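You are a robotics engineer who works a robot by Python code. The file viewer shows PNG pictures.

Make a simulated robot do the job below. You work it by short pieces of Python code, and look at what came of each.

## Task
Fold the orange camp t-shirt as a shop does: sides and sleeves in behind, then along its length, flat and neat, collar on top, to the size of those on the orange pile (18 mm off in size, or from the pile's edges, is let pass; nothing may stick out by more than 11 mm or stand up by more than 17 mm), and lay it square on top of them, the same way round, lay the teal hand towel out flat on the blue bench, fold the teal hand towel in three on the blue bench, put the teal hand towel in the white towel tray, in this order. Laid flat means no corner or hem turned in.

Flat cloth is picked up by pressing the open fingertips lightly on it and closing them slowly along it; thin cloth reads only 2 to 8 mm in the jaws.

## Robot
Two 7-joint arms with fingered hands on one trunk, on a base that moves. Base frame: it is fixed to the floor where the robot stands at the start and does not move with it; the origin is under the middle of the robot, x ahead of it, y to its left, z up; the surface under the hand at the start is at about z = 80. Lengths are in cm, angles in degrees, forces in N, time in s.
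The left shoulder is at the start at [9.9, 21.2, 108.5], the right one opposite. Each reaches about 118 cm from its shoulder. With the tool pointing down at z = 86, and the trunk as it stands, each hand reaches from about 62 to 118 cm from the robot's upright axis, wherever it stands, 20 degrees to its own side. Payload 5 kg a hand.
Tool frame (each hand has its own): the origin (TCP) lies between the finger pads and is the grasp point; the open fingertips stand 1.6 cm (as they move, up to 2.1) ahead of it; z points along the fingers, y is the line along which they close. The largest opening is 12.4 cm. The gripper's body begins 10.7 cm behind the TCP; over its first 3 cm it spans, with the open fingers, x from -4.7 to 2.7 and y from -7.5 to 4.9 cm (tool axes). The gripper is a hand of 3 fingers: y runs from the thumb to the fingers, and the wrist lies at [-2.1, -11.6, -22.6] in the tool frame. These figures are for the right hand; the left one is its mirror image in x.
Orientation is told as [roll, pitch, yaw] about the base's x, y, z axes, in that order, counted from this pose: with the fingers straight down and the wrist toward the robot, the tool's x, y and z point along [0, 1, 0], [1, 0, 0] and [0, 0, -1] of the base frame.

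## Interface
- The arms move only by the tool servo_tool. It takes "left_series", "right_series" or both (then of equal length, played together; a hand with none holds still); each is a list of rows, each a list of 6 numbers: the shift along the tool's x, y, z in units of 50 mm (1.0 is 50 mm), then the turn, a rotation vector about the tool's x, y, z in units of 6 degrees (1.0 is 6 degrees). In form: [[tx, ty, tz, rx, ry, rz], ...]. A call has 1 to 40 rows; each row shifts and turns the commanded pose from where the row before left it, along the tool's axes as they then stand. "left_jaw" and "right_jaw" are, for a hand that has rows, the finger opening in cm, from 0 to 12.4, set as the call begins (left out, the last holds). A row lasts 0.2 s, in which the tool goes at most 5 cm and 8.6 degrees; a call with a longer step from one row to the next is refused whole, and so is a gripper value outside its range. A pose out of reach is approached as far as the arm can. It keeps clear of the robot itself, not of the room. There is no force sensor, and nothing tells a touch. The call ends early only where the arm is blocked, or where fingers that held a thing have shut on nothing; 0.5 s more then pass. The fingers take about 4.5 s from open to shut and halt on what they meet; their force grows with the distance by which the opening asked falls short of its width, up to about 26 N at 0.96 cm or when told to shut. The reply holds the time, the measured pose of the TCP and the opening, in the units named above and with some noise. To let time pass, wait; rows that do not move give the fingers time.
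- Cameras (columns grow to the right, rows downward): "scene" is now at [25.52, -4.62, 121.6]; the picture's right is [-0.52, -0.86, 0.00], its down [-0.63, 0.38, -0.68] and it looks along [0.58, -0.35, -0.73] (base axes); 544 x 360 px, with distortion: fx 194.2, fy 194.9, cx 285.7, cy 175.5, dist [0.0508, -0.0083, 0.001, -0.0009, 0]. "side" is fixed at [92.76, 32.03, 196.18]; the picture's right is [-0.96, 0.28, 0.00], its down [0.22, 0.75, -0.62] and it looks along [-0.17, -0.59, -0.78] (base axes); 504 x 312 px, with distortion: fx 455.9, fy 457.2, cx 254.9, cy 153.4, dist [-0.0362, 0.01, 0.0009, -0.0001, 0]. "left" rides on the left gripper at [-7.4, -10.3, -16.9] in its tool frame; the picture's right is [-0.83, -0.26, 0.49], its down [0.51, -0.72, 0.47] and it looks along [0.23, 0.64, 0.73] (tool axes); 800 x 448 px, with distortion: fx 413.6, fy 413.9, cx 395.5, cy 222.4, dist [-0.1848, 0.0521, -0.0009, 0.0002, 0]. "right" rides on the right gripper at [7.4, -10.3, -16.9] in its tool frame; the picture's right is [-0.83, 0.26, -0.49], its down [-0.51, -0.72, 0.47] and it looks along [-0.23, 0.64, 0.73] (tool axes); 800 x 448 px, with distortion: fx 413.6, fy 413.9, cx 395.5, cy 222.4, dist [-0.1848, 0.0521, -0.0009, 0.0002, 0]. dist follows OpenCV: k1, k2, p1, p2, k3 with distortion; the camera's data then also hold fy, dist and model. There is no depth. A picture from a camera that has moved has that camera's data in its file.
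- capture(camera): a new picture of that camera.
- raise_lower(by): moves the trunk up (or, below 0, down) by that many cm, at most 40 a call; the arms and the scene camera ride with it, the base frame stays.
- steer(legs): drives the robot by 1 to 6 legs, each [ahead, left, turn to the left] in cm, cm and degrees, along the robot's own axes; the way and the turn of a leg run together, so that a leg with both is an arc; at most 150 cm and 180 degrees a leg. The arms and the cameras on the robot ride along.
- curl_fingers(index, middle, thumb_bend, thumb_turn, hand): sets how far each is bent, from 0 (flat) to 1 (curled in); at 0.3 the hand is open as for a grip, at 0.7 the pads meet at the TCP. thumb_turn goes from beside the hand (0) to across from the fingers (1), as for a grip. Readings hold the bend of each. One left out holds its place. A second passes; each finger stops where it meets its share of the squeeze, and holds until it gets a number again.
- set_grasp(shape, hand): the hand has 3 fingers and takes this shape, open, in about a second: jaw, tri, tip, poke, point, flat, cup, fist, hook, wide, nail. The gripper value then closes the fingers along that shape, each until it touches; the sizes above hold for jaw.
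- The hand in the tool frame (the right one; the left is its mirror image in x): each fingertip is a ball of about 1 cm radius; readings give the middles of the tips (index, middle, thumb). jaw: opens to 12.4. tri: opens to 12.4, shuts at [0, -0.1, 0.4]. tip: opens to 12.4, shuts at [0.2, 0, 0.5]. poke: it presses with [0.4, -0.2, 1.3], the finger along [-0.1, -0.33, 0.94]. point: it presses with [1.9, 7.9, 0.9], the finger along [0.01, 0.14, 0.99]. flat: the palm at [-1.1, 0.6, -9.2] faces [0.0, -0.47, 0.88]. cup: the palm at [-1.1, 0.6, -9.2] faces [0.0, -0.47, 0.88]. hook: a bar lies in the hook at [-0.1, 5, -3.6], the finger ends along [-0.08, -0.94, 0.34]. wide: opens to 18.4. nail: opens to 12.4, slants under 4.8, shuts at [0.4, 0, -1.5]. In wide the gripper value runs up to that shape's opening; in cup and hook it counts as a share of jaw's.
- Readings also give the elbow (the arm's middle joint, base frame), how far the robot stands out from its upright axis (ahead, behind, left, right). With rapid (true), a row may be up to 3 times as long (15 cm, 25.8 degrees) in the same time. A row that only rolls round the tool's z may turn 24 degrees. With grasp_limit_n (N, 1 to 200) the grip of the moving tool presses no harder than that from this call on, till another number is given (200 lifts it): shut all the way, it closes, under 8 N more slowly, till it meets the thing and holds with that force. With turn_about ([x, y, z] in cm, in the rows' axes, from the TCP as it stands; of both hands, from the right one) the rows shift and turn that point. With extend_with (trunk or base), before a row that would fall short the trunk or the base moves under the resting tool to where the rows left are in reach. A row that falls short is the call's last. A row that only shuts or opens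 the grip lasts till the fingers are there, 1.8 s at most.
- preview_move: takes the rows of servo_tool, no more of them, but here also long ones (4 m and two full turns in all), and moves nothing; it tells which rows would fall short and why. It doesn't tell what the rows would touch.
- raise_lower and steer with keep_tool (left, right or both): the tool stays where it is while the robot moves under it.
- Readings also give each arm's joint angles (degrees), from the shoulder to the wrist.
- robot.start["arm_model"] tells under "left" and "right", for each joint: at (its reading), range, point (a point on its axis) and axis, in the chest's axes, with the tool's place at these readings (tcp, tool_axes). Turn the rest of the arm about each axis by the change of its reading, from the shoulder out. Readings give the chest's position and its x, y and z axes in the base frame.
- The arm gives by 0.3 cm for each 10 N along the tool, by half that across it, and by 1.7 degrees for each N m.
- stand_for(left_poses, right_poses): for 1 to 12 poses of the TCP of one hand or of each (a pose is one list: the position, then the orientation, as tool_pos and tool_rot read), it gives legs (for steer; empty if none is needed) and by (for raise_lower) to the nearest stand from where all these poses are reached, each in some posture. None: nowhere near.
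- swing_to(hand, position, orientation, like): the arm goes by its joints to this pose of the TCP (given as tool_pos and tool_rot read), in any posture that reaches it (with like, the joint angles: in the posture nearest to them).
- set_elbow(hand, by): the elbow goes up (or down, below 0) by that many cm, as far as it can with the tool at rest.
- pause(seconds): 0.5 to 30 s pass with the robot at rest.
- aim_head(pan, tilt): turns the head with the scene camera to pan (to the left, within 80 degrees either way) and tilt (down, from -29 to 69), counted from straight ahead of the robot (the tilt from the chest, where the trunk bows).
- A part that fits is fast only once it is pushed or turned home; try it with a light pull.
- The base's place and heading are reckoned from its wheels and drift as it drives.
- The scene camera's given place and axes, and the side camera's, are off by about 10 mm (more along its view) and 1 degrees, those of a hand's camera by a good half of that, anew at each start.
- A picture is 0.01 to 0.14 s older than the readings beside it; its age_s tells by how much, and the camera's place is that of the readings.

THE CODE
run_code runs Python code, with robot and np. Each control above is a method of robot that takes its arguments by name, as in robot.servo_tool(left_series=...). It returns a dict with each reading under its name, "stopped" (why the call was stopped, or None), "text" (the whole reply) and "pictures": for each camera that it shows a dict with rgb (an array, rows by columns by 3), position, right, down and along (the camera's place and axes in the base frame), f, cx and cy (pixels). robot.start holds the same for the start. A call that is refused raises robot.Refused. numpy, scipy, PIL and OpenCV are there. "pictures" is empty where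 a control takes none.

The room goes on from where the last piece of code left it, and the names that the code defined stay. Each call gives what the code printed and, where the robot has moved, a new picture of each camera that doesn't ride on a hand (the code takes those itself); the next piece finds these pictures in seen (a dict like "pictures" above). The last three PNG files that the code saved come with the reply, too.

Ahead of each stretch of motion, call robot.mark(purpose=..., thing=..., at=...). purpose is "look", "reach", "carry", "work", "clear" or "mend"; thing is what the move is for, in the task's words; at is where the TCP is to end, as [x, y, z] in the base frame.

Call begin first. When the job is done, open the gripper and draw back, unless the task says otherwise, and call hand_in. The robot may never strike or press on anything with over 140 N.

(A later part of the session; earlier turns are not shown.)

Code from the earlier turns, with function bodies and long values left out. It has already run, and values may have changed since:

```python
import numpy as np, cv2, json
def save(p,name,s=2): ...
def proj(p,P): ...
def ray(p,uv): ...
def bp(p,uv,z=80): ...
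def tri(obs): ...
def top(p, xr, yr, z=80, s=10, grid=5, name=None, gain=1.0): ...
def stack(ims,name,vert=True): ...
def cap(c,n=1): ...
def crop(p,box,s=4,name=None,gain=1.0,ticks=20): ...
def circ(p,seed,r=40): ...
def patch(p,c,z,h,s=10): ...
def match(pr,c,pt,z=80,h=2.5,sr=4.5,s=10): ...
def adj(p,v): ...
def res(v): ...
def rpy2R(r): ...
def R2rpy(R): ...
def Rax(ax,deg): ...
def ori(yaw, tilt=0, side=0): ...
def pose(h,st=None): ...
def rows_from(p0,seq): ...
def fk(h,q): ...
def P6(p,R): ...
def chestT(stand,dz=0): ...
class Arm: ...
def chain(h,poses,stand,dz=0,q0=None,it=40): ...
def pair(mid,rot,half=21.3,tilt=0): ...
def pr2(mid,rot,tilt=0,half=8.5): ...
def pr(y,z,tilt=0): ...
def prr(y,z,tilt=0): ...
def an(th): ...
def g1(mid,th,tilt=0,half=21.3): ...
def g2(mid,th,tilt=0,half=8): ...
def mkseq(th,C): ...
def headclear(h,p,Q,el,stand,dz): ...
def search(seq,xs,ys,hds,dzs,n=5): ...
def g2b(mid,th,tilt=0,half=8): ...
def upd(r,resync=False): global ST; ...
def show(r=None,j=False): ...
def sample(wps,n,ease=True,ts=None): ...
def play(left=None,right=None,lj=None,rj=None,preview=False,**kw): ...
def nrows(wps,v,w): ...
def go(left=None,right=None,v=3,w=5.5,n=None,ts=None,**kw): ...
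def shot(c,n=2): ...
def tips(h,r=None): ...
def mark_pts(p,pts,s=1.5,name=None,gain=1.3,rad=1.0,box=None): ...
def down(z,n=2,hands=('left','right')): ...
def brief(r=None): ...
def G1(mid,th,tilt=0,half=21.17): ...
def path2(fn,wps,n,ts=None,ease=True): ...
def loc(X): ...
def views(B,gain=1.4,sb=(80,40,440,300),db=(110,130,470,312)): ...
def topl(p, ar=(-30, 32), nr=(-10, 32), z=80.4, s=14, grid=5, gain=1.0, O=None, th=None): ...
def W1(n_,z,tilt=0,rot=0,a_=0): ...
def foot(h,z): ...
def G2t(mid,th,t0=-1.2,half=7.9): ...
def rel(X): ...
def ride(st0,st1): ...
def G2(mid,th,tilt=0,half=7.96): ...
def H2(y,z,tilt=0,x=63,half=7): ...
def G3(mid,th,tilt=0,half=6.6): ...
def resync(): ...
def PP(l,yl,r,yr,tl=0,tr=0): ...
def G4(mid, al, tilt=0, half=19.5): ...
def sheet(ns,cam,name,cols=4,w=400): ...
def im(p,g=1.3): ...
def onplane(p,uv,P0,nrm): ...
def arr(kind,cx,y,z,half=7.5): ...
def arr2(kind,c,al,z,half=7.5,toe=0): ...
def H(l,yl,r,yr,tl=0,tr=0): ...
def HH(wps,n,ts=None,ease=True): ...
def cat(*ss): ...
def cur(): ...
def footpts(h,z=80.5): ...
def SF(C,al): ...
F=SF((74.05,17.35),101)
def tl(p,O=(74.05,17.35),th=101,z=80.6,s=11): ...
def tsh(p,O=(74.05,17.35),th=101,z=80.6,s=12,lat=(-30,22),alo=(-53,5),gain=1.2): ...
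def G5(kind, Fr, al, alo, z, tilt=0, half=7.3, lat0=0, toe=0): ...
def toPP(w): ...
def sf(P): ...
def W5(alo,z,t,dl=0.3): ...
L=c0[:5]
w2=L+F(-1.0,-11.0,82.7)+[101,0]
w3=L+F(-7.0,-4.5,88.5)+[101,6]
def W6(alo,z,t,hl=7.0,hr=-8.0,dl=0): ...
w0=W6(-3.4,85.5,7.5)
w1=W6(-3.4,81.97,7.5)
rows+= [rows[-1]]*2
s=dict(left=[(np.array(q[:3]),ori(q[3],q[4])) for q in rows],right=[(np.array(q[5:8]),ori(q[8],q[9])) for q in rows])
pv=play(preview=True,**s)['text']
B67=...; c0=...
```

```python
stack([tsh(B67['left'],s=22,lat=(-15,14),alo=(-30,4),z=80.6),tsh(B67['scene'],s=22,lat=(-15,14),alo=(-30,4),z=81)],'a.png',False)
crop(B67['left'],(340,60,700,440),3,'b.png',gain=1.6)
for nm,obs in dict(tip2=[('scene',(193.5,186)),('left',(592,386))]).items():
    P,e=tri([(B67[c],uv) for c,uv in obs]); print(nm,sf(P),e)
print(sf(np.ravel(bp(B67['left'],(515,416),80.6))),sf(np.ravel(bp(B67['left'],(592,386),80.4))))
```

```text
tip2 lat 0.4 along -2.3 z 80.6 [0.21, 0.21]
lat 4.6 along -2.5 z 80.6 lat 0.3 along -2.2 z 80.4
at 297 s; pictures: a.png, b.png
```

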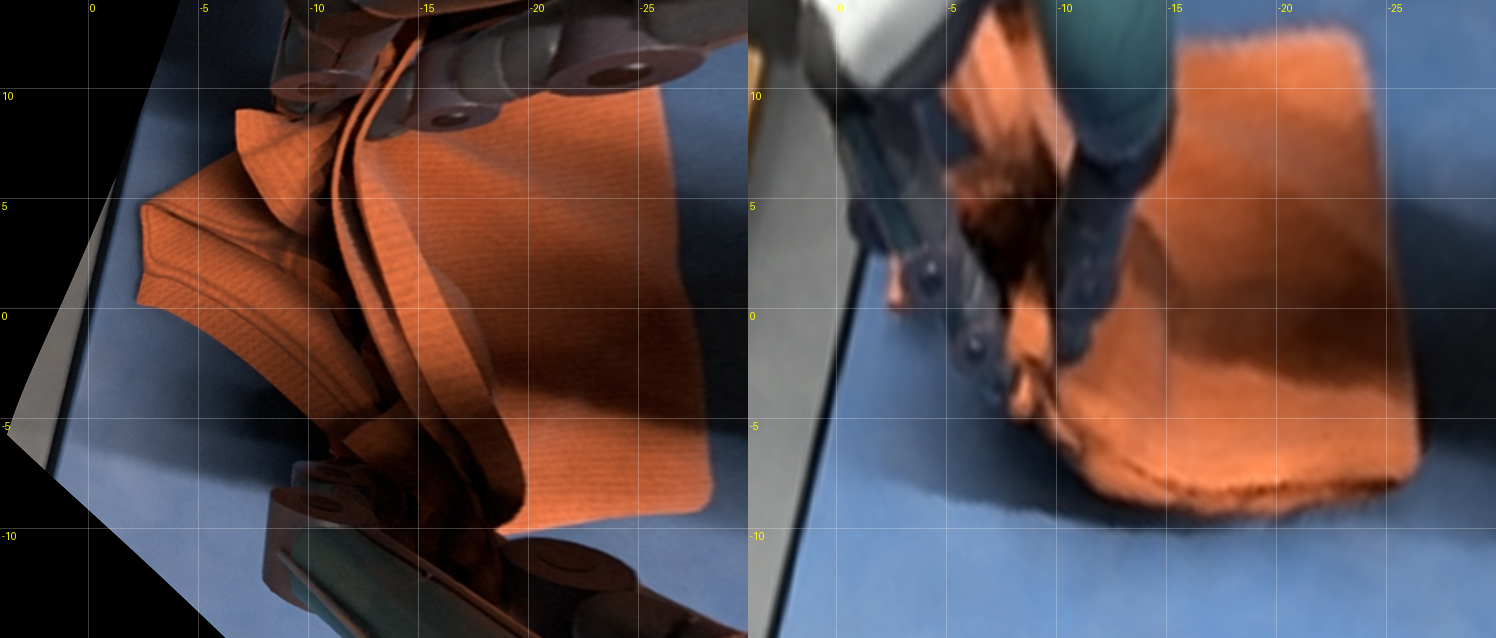

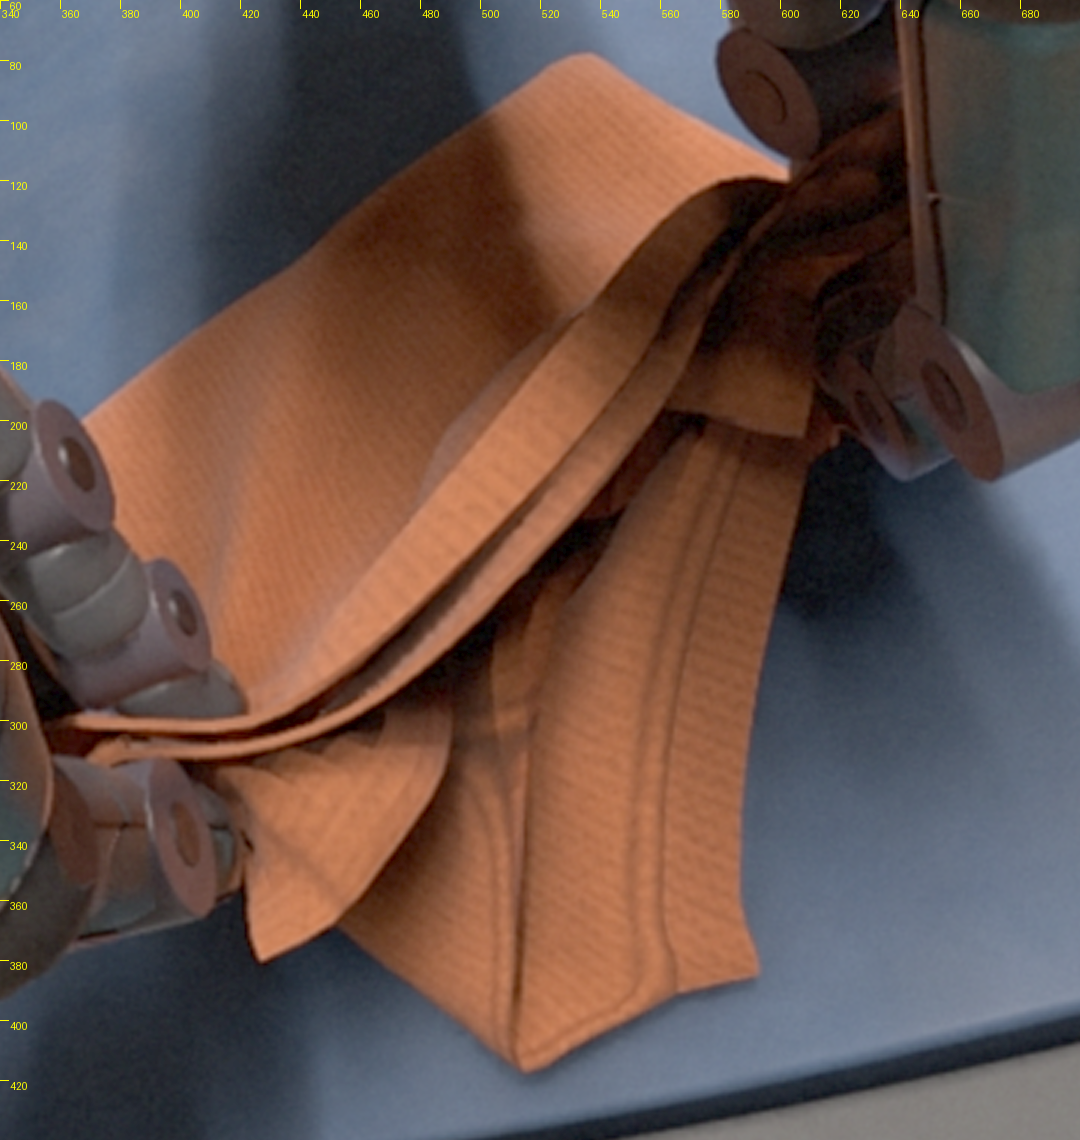

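```python
robot.mark(purpose="mend",thing="orange camp t-shirt (far shoulder corner)",at=F(7,-8,82))
c0=cur()
w=F(7.0,-6.3,85)+[-79,-8]+F(-7.6,-5.2,82.6)+[101,14]
r=play(**HH([c0,w],5)); show()
B68={c:shot(c,3) for c in ('scene','left','right')}
stack([tsh(B68['left'],s=22,lat=(-15,14),alo=(-30,4),z=80.6),tsh(B68['scene'],s=22,lat=(-15,14),alo=(-30,4),z=81)],'a.png',False)
crop(B68['left'],(320,30,700,440),3,'b.png',gain=1.6)
```

```text
t 298.1 stopped None
left [82.23, 12.47, 84.95] [0.0, -8.0, -78.9] w 0.0 err [ 0.11 -0.03 -0.05] 0.1 [0.71, 0.72, 0.64, 1.0] 
right [67.91, 10.83, 82.44] [-0.2, 13.8, 100.9] w 0.0 err [ 0.33  0.03 -0.16] 0.3 [0.7, 0.71, 0.67, 1.0]
at 298 s; pictures: scene, side, a.png, b.png
```

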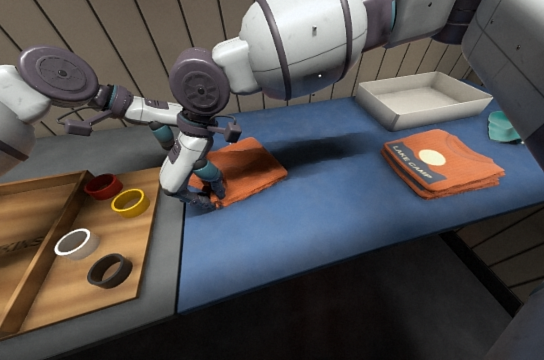

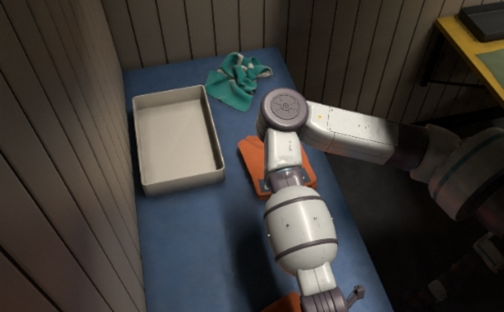

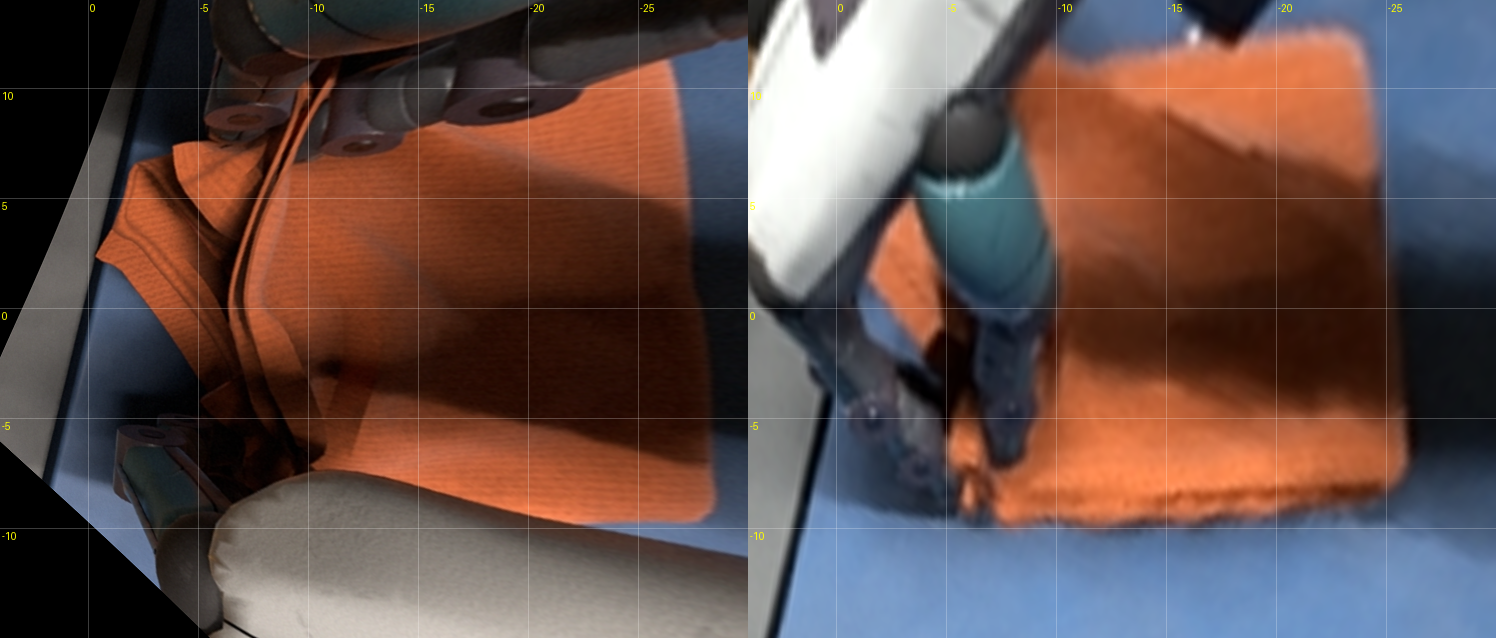

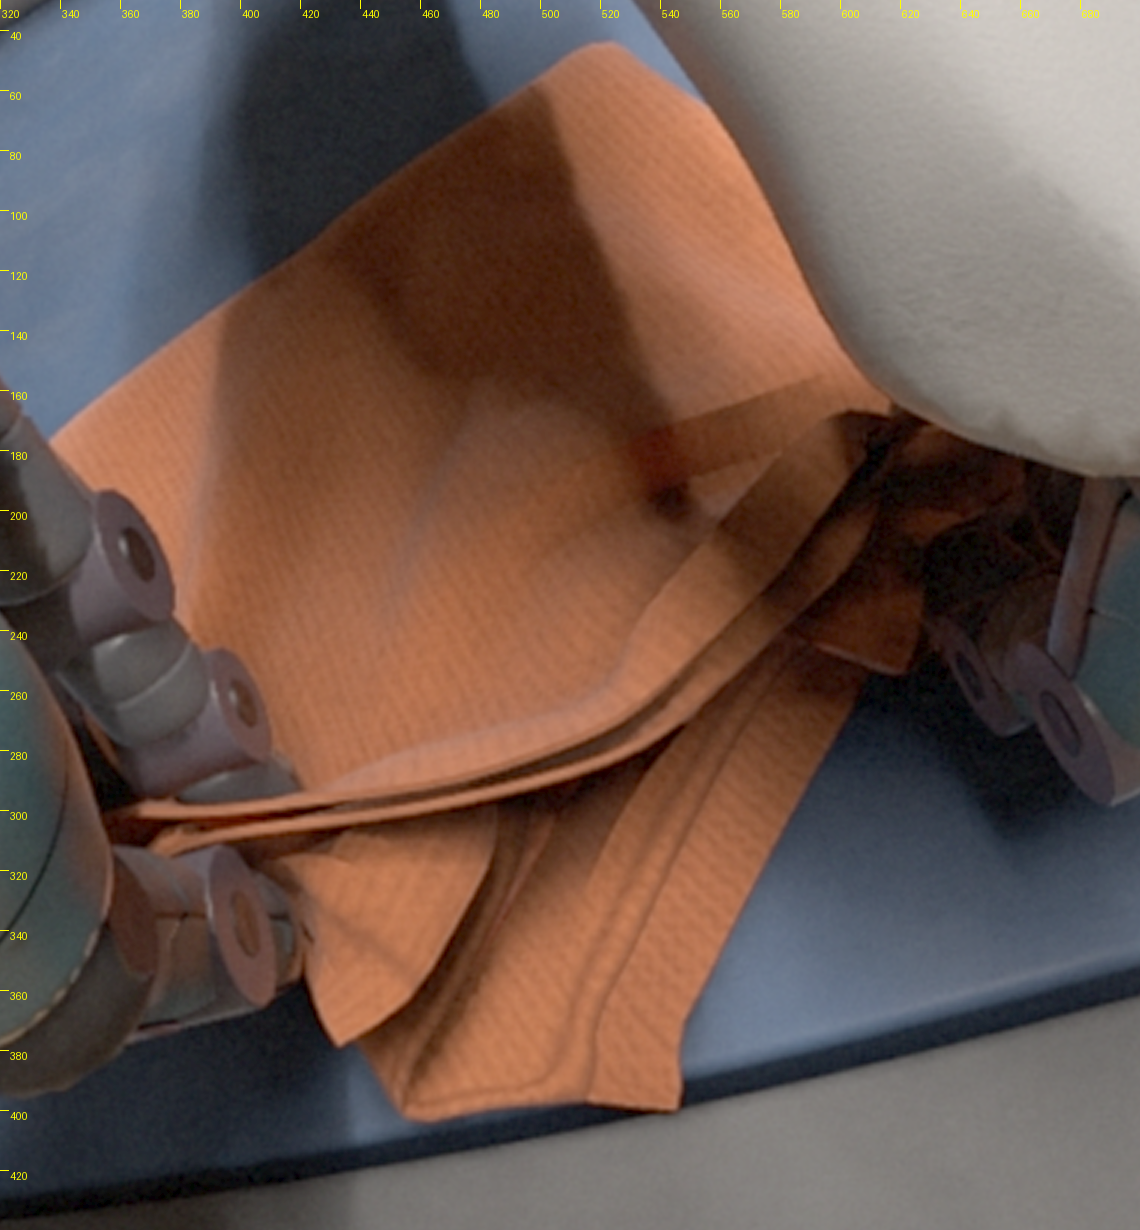

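```python
c0=cur()
w1=F(5.9,-5.8,82.1)+[-79,-6]+F(-7.6,-5.2,82.2)+[101,14]
w2=F(5.9,-10.0,82.1)+[-79,-6]+F(-7.6,-9.2,82.2)+[101,14]
r=play(**cat(HH([c0,w1],3),HH([w1,w2],6))); show()
B69={c:shot(c,3) for c in ('scene','left','right')}
stack([tsh(B69['left'],s=22,lat=(-15,14),alo=(-34,2),z=80.6),tsh(B69['scene'],s=22,lat=(-15,14),alo=(-34,2),z=81)],'a.png',False)
stack([crop(B69['left'],(320,0,700,440),2.2,gain=1.6),crop(B69['scene'],(180,115,320,225),7,gain=1.5)],'b.png',False)
```

```text
t 300.4 stopped None
left [81.76, 8.72, 82.33] [-0.1, -5.9, -78.9] w 0.0 err [0.01 0.06 0.23] 0.2 [0.71, 0.72, 0.64, 1.0] 
right [68.53, 7.01, 82.15] [-0.2, 13.7, 100.9] w 0.0 err [ 0.18  0.14 -0.05] 0.4 [0.7, 0.71, 0.67, 1.0]
at 300 s; pictures: scene, side, a.png, b.png
```

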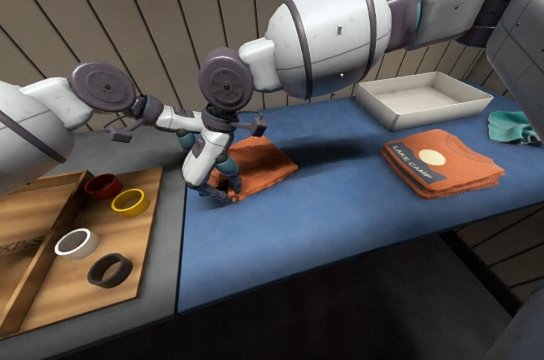

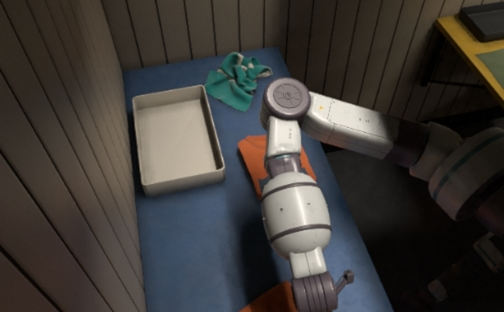

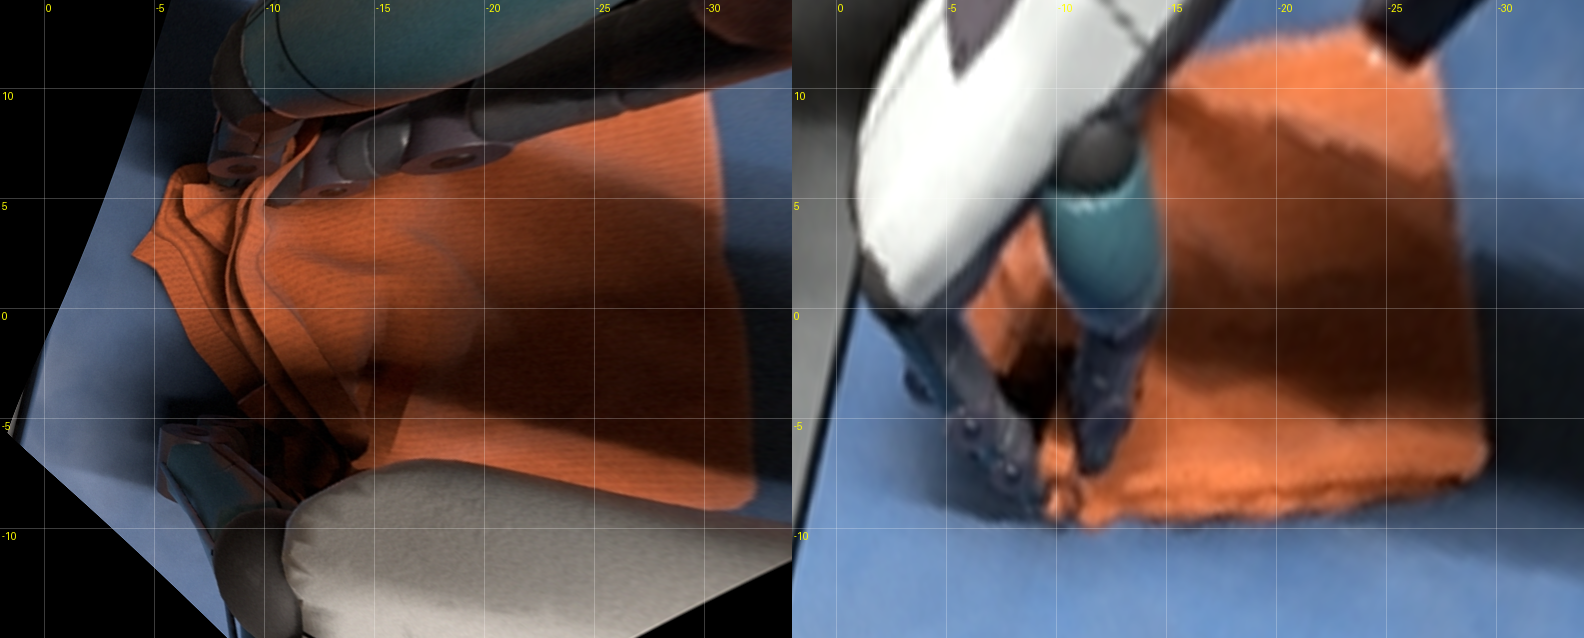

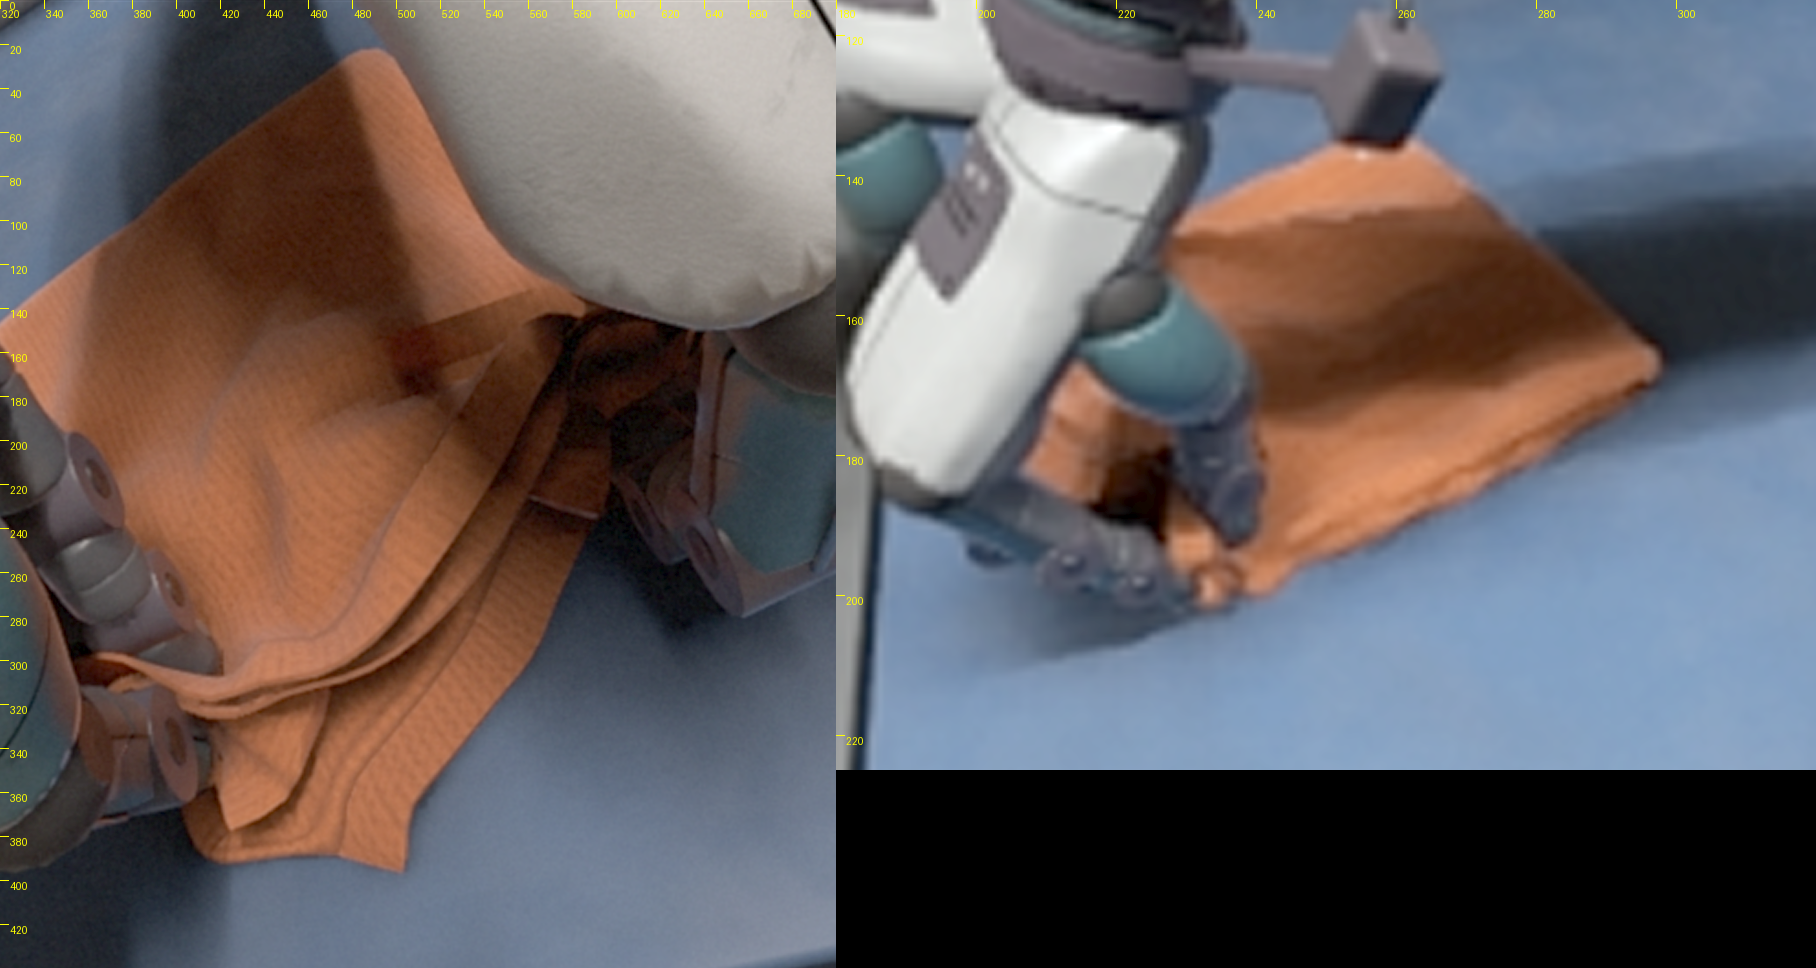

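```python
c0=cur(); R_=c0[5:]
w1=F(5.7,-8.9,83.6)+[-75,-6]+R_
w2=F(5.5,-7.6,83.6)+[-71,-7.5]+R_
w3=F(5.5,-7.6,81.95)+[-71,-7.5]+R_
s=cat(HH([c0,w1,w2],9,ease=False),HH([w2,w3],3))
pv=play(preview=True,left=s['left'])['text']; print(pv[:200])
if pv.startswith('every row'):
    r=play(left=s['left'],lj=5); show()
    print([sf(p) for p in tips('left')])
    B70={c:shot(c,3) for c in ('scene','left','right')}
    stack([tsh(B70['left'],s=30,lat=(-10,14),alo=(-24,2),z=80.6),crop(B70['left'],(300,120,660,448),2.2,gain=1.6)],'a.png',False)
```

```text
every row is in reach
left fingertips at the last pose, as now bent (base frame): [[80.2, 10.7, 81.5], [82.3, 11.4, 81.5], [80.5, 12.8, 81.2]]
every row is in reach
left fingertips at the last pose, as now bent (base frame): [[80.2, 10.7, 81.5], [82.3, 11.4, 81.5], [80.5, 12.8, 81.2]]
t 302.9 stopped None
left [80.94, 11.0, 82.26] [-0.3, -7.6, -70.9] w 4.93 err [0.04 0.06 0.31] 0.3 [0.54, 0.54, 0.54, 1.0] 
right [68.53, 7.02, 82.16] [-0.2, 13.8, 100.9] w 0.0 err [ 0.18  0.15 -0.04] 0.3 [0.7, 0.71, 0.67, 1.0] 
['lat 5.2 along -11.1 z 82.3', 'lat 7.5 along -10.8 z 82.2', 'lat 5.0 along -4.1 z 81.5']
at 303 s; pictures: scene, side, a.png
```

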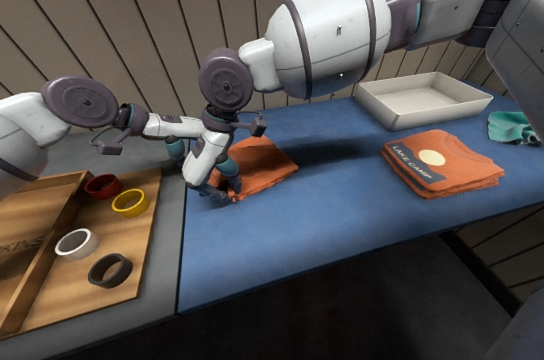

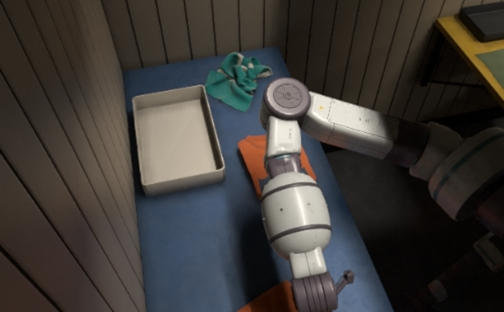

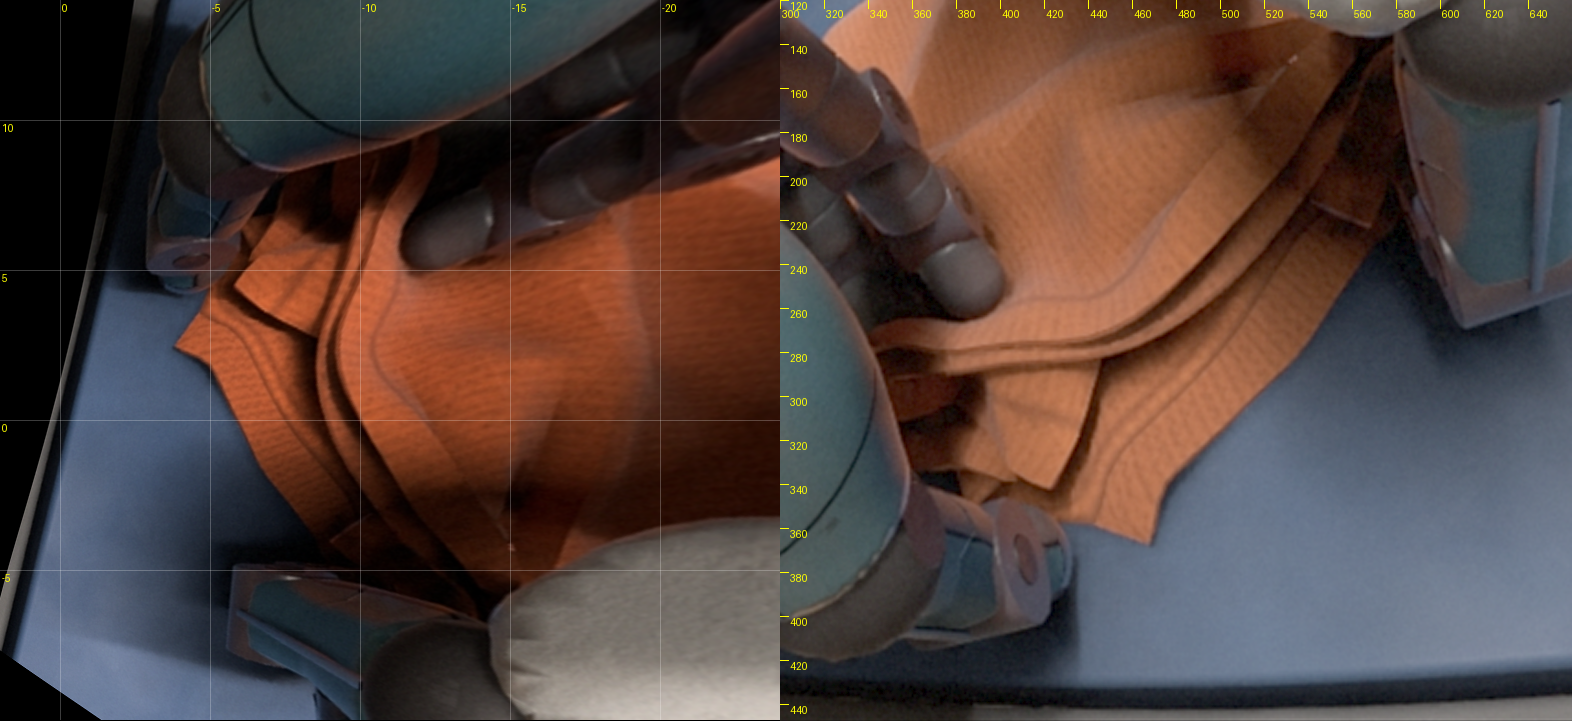

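```python
rows=[]
for i in range(1,10):
    yh=3.5-2.4*i/9; t=max(7.5,min(18,np.degrees(np.arcsin(0.85/(2*yh))))); d=2.0*i/9
    rows.append(F(5.5+0.14*d,-7.6-d,81.97)+[-71,-t])
rows+=[rows[-1]]*2
r=play(left=[(np.array(q[:3]),ori(q[3],q[4])) for q in rows],lj=0); show()
B71={c:shot(c,2) for c in ('left',)}
robot.mark(purpose="carry",thing="orange camp t-shirt (folded) to the orange pile",at=[62.7,-58,87])
c0=cur()
w=F(6.4,-12,89)+[-77,-6]+F(-7.8,-12,89)+[101,6]
r=play(**HH([c0,w],4)); show()
B72={c:shot(c,3) for c in ('scene','left','right')}
stack([im(B71['left'],1.4),im(B72['left'],1.4),im(B72['right'],1.3)],'b.png',True)
crop(B72['scene'],(180,105,320,225),7,'a.png',gain=1.5)
```

```text
t 305.6 stopped None
left [81.61, 9.11, 82.41] [-0.1, -17.7, -70.8] w 0.0 err [0.05 0.08 0.44] 0.4 [0.69, 0.71, 0.67, 1.0] 
right [68.53, 7.01, 82.14] [-0.2, 13.8, 100.9] w 0.0 err [ 0.18  0.14 -0.06] 0.3 [0.7, 0.71, 0.67, 1.0] 
t 308.2 stopped None
left [82.77, 6.88, 89.0] [-0.1, -6.0, -77.0] w 0.0 err [0.15 0.09 0.  ] 0.1 [0.7, 0.71, 0.67, 1.0] 
right [68.93, 4.11, 88.86] [-0.1, 6.0, 101.0] w 0.0 err [ 0.25  0.03 -0.14] 0.1 [0.7, 0.71, 0.67, 1.0]
at 309 s; pictures: scene, side, b.png, a.png
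```

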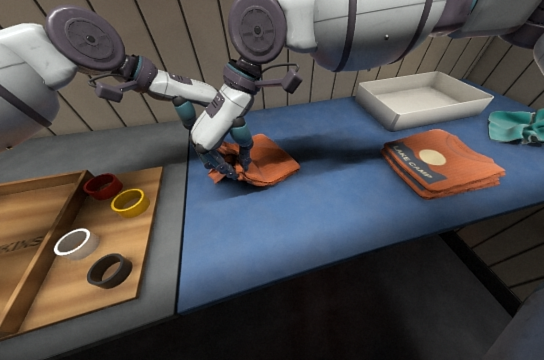

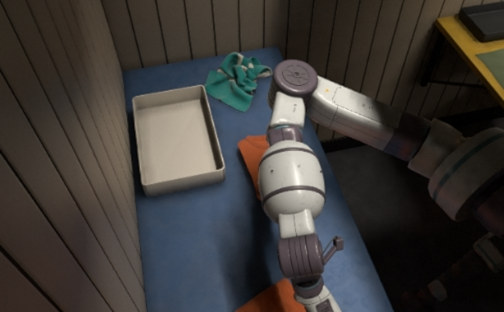

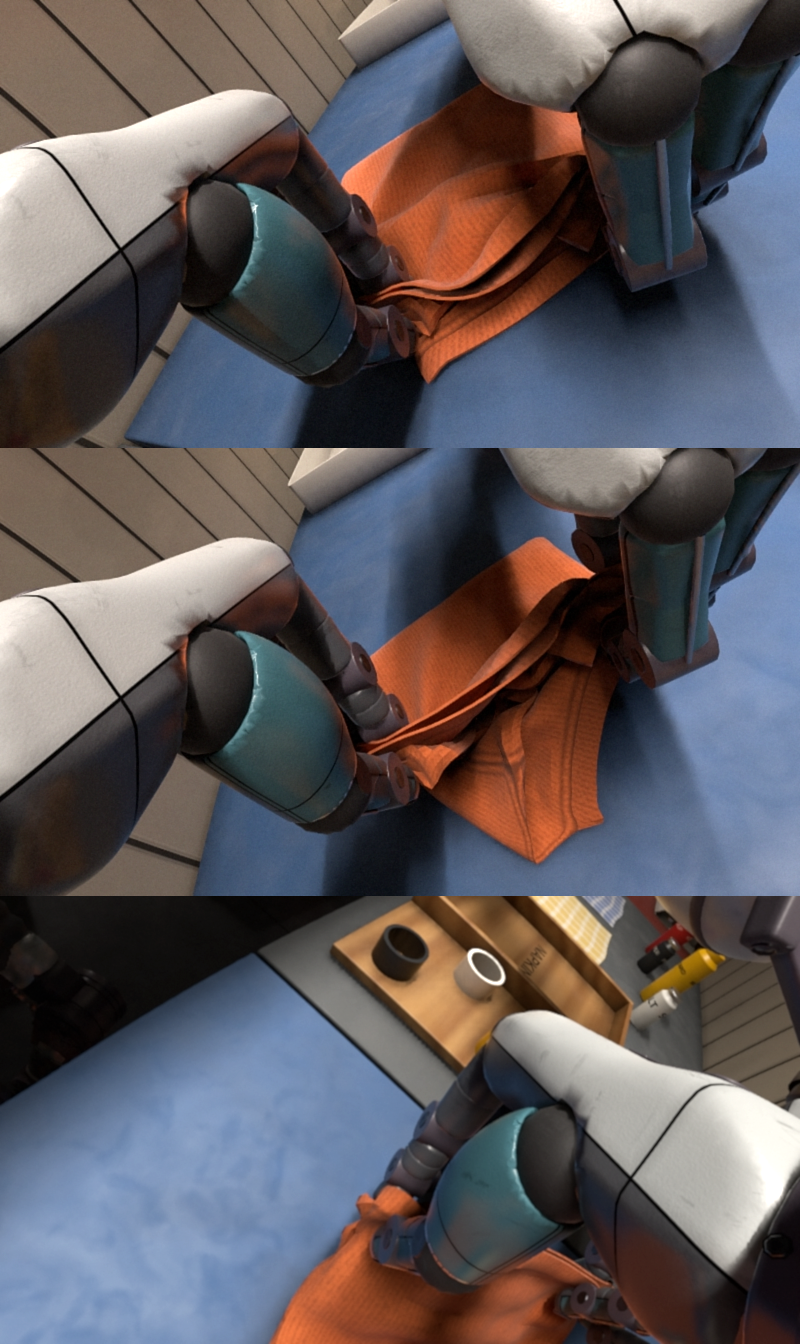

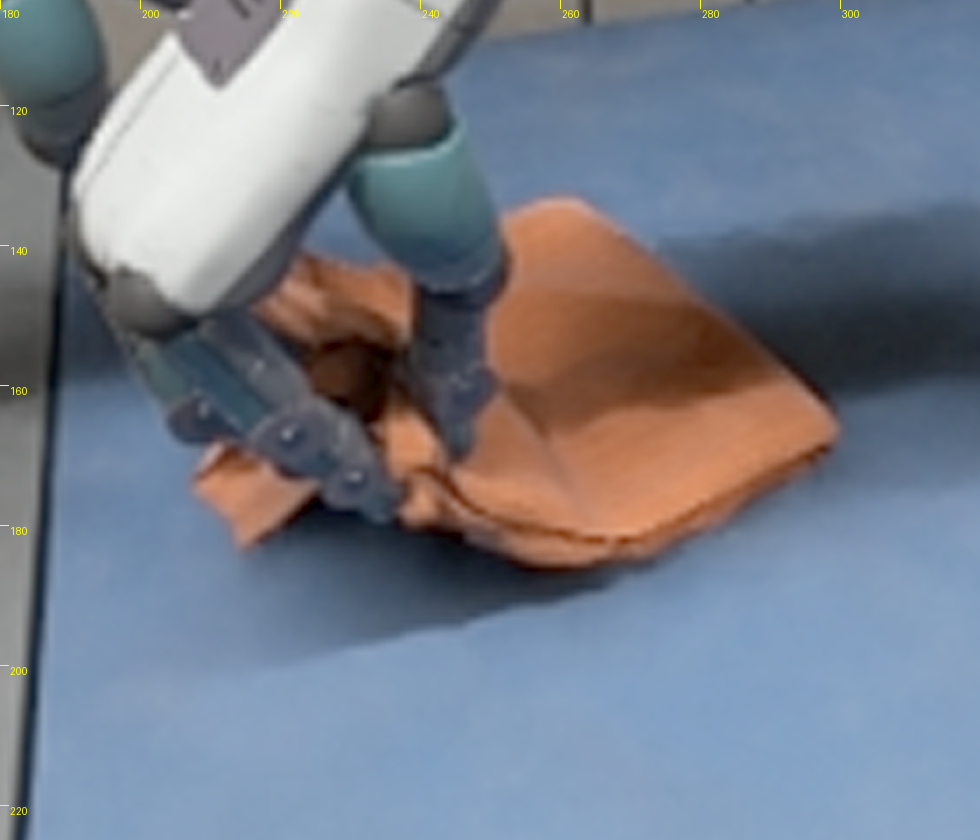

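```python
stack([tsh(B70['left'],s=30,lat=(-10,14),alo=(-20,0),z=80.6),tsh(B71['left'],s=30,lat=(-10,14),alo=(-20,0),z=80.6),tsh(B72['left'],s=30,lat=(-10,14),alo=(-20,0),z=80.6)],'a.png',False)
stack([crop(B71['left'],(330,220,530,400),4.5,gain=1.7),crop(B72['left'],(330,180,640,430),3.3,gain=1.7)],'b.png',False)
```

```text
at 309 s; pictures: a.png, b.png
```

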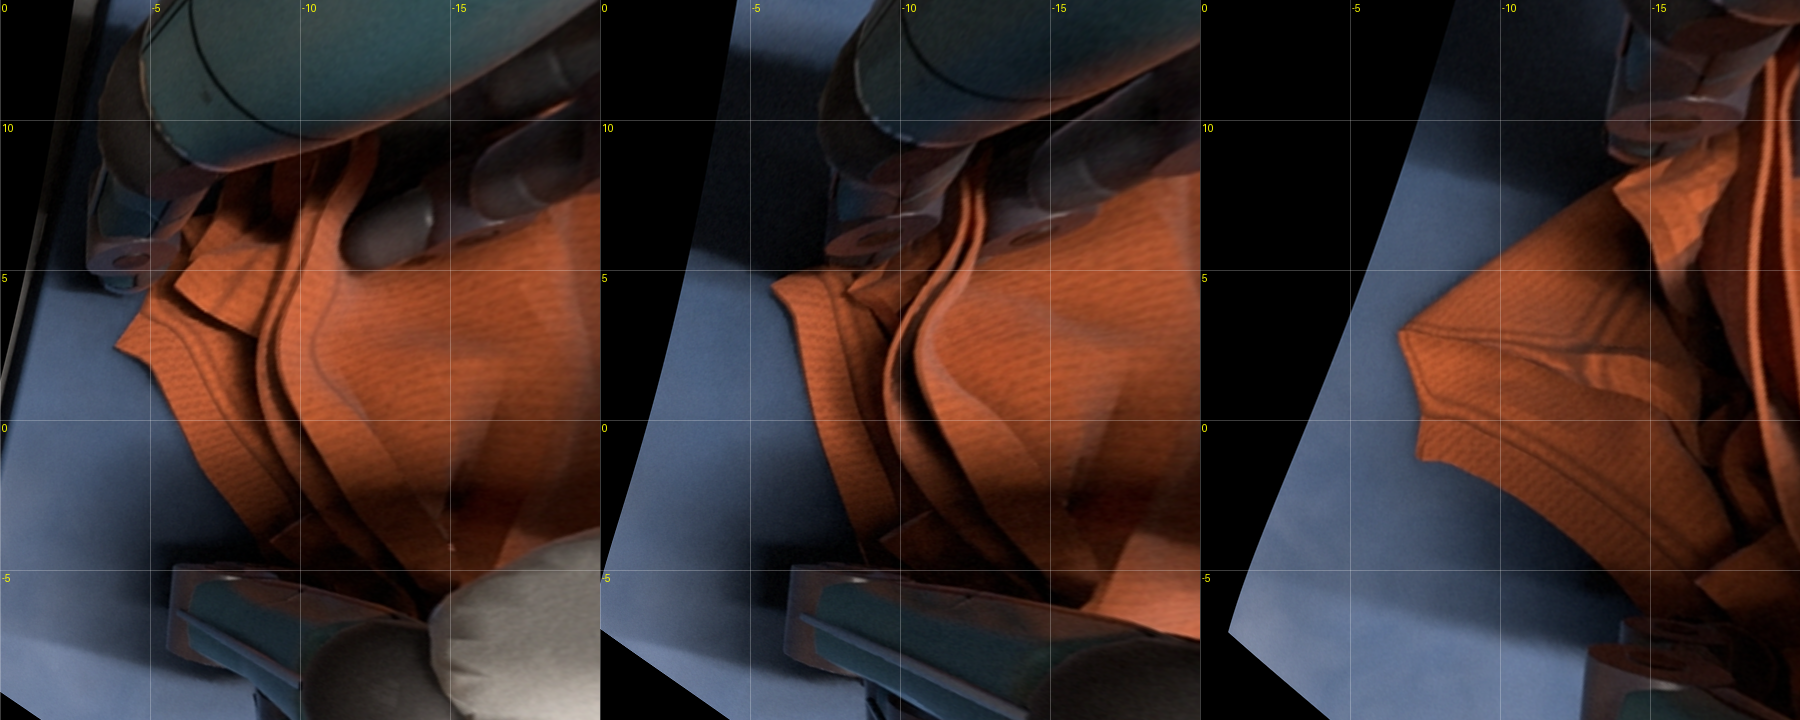

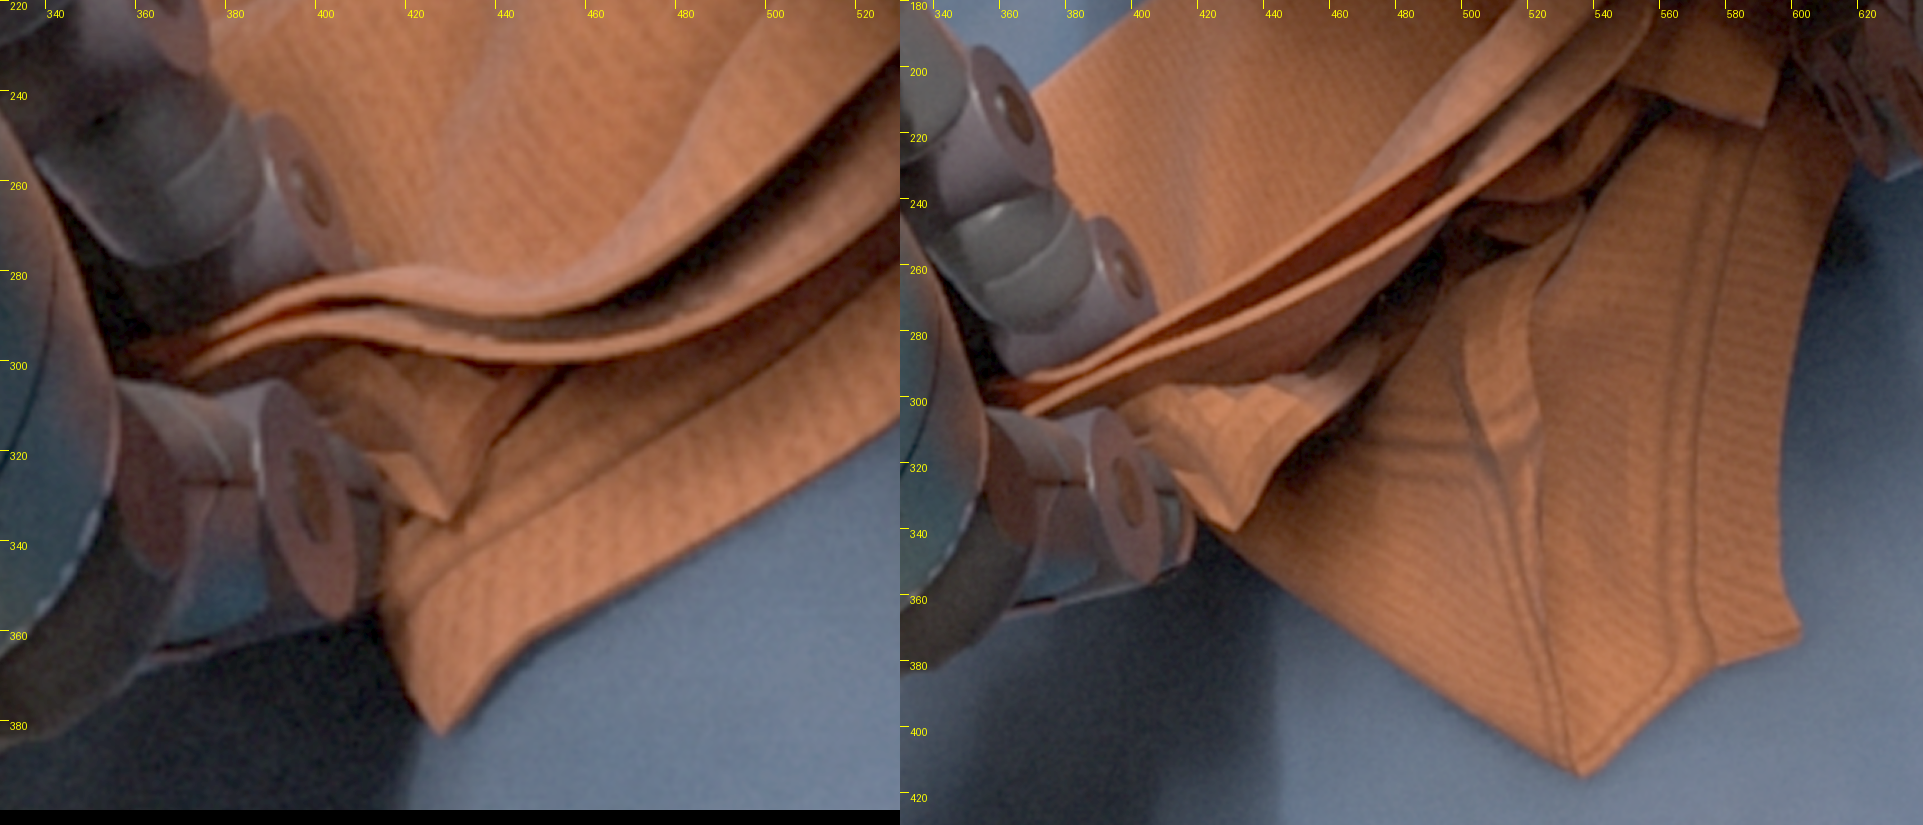

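```python
robot.mark(purpose="mend",thing="orange camp t-shirt (far shoulder corner)",at=F(5,-9,82))
c0=cur()
w=F(6.6,-10.6,84.6)+[-77,-6]+F(-7.0,-9.0,82.4)+[101,14]
r=play(**HH([c0,w],5)); show()
B73={c:shot(c,3) for c in ('scene','left','right')}
stack([tsh(B73['left'],s=26,lat=(-12,14),alo=(-34,0),z=80.6),tsh(B73['scene'],s=26,lat=(-12,14),alo=(-34,0),z=81.2)],'a.png',False)
crop(B73['left'],(320,30,700,440),2.5,'b.png',gain=1.6)
```

```text
t 310.2 stopped None
left [82.62, 8.25, 84.52] [-0.2, -6.1, -77.0] w 0.0 err [ 0.07  0.05 -0.08] 0.2 [0.7, 0.71, 0.67, 1.0] 
right [69.18, 7.23, 82.29] [-0.2, 13.9, 100.8] w 0.0 err [ 0.28  0.05 -0.11] 0.3 [0.7, 0.71, 0.67, 1.0]
at 310 s; pictures: scene, side, a.png, b.png
```

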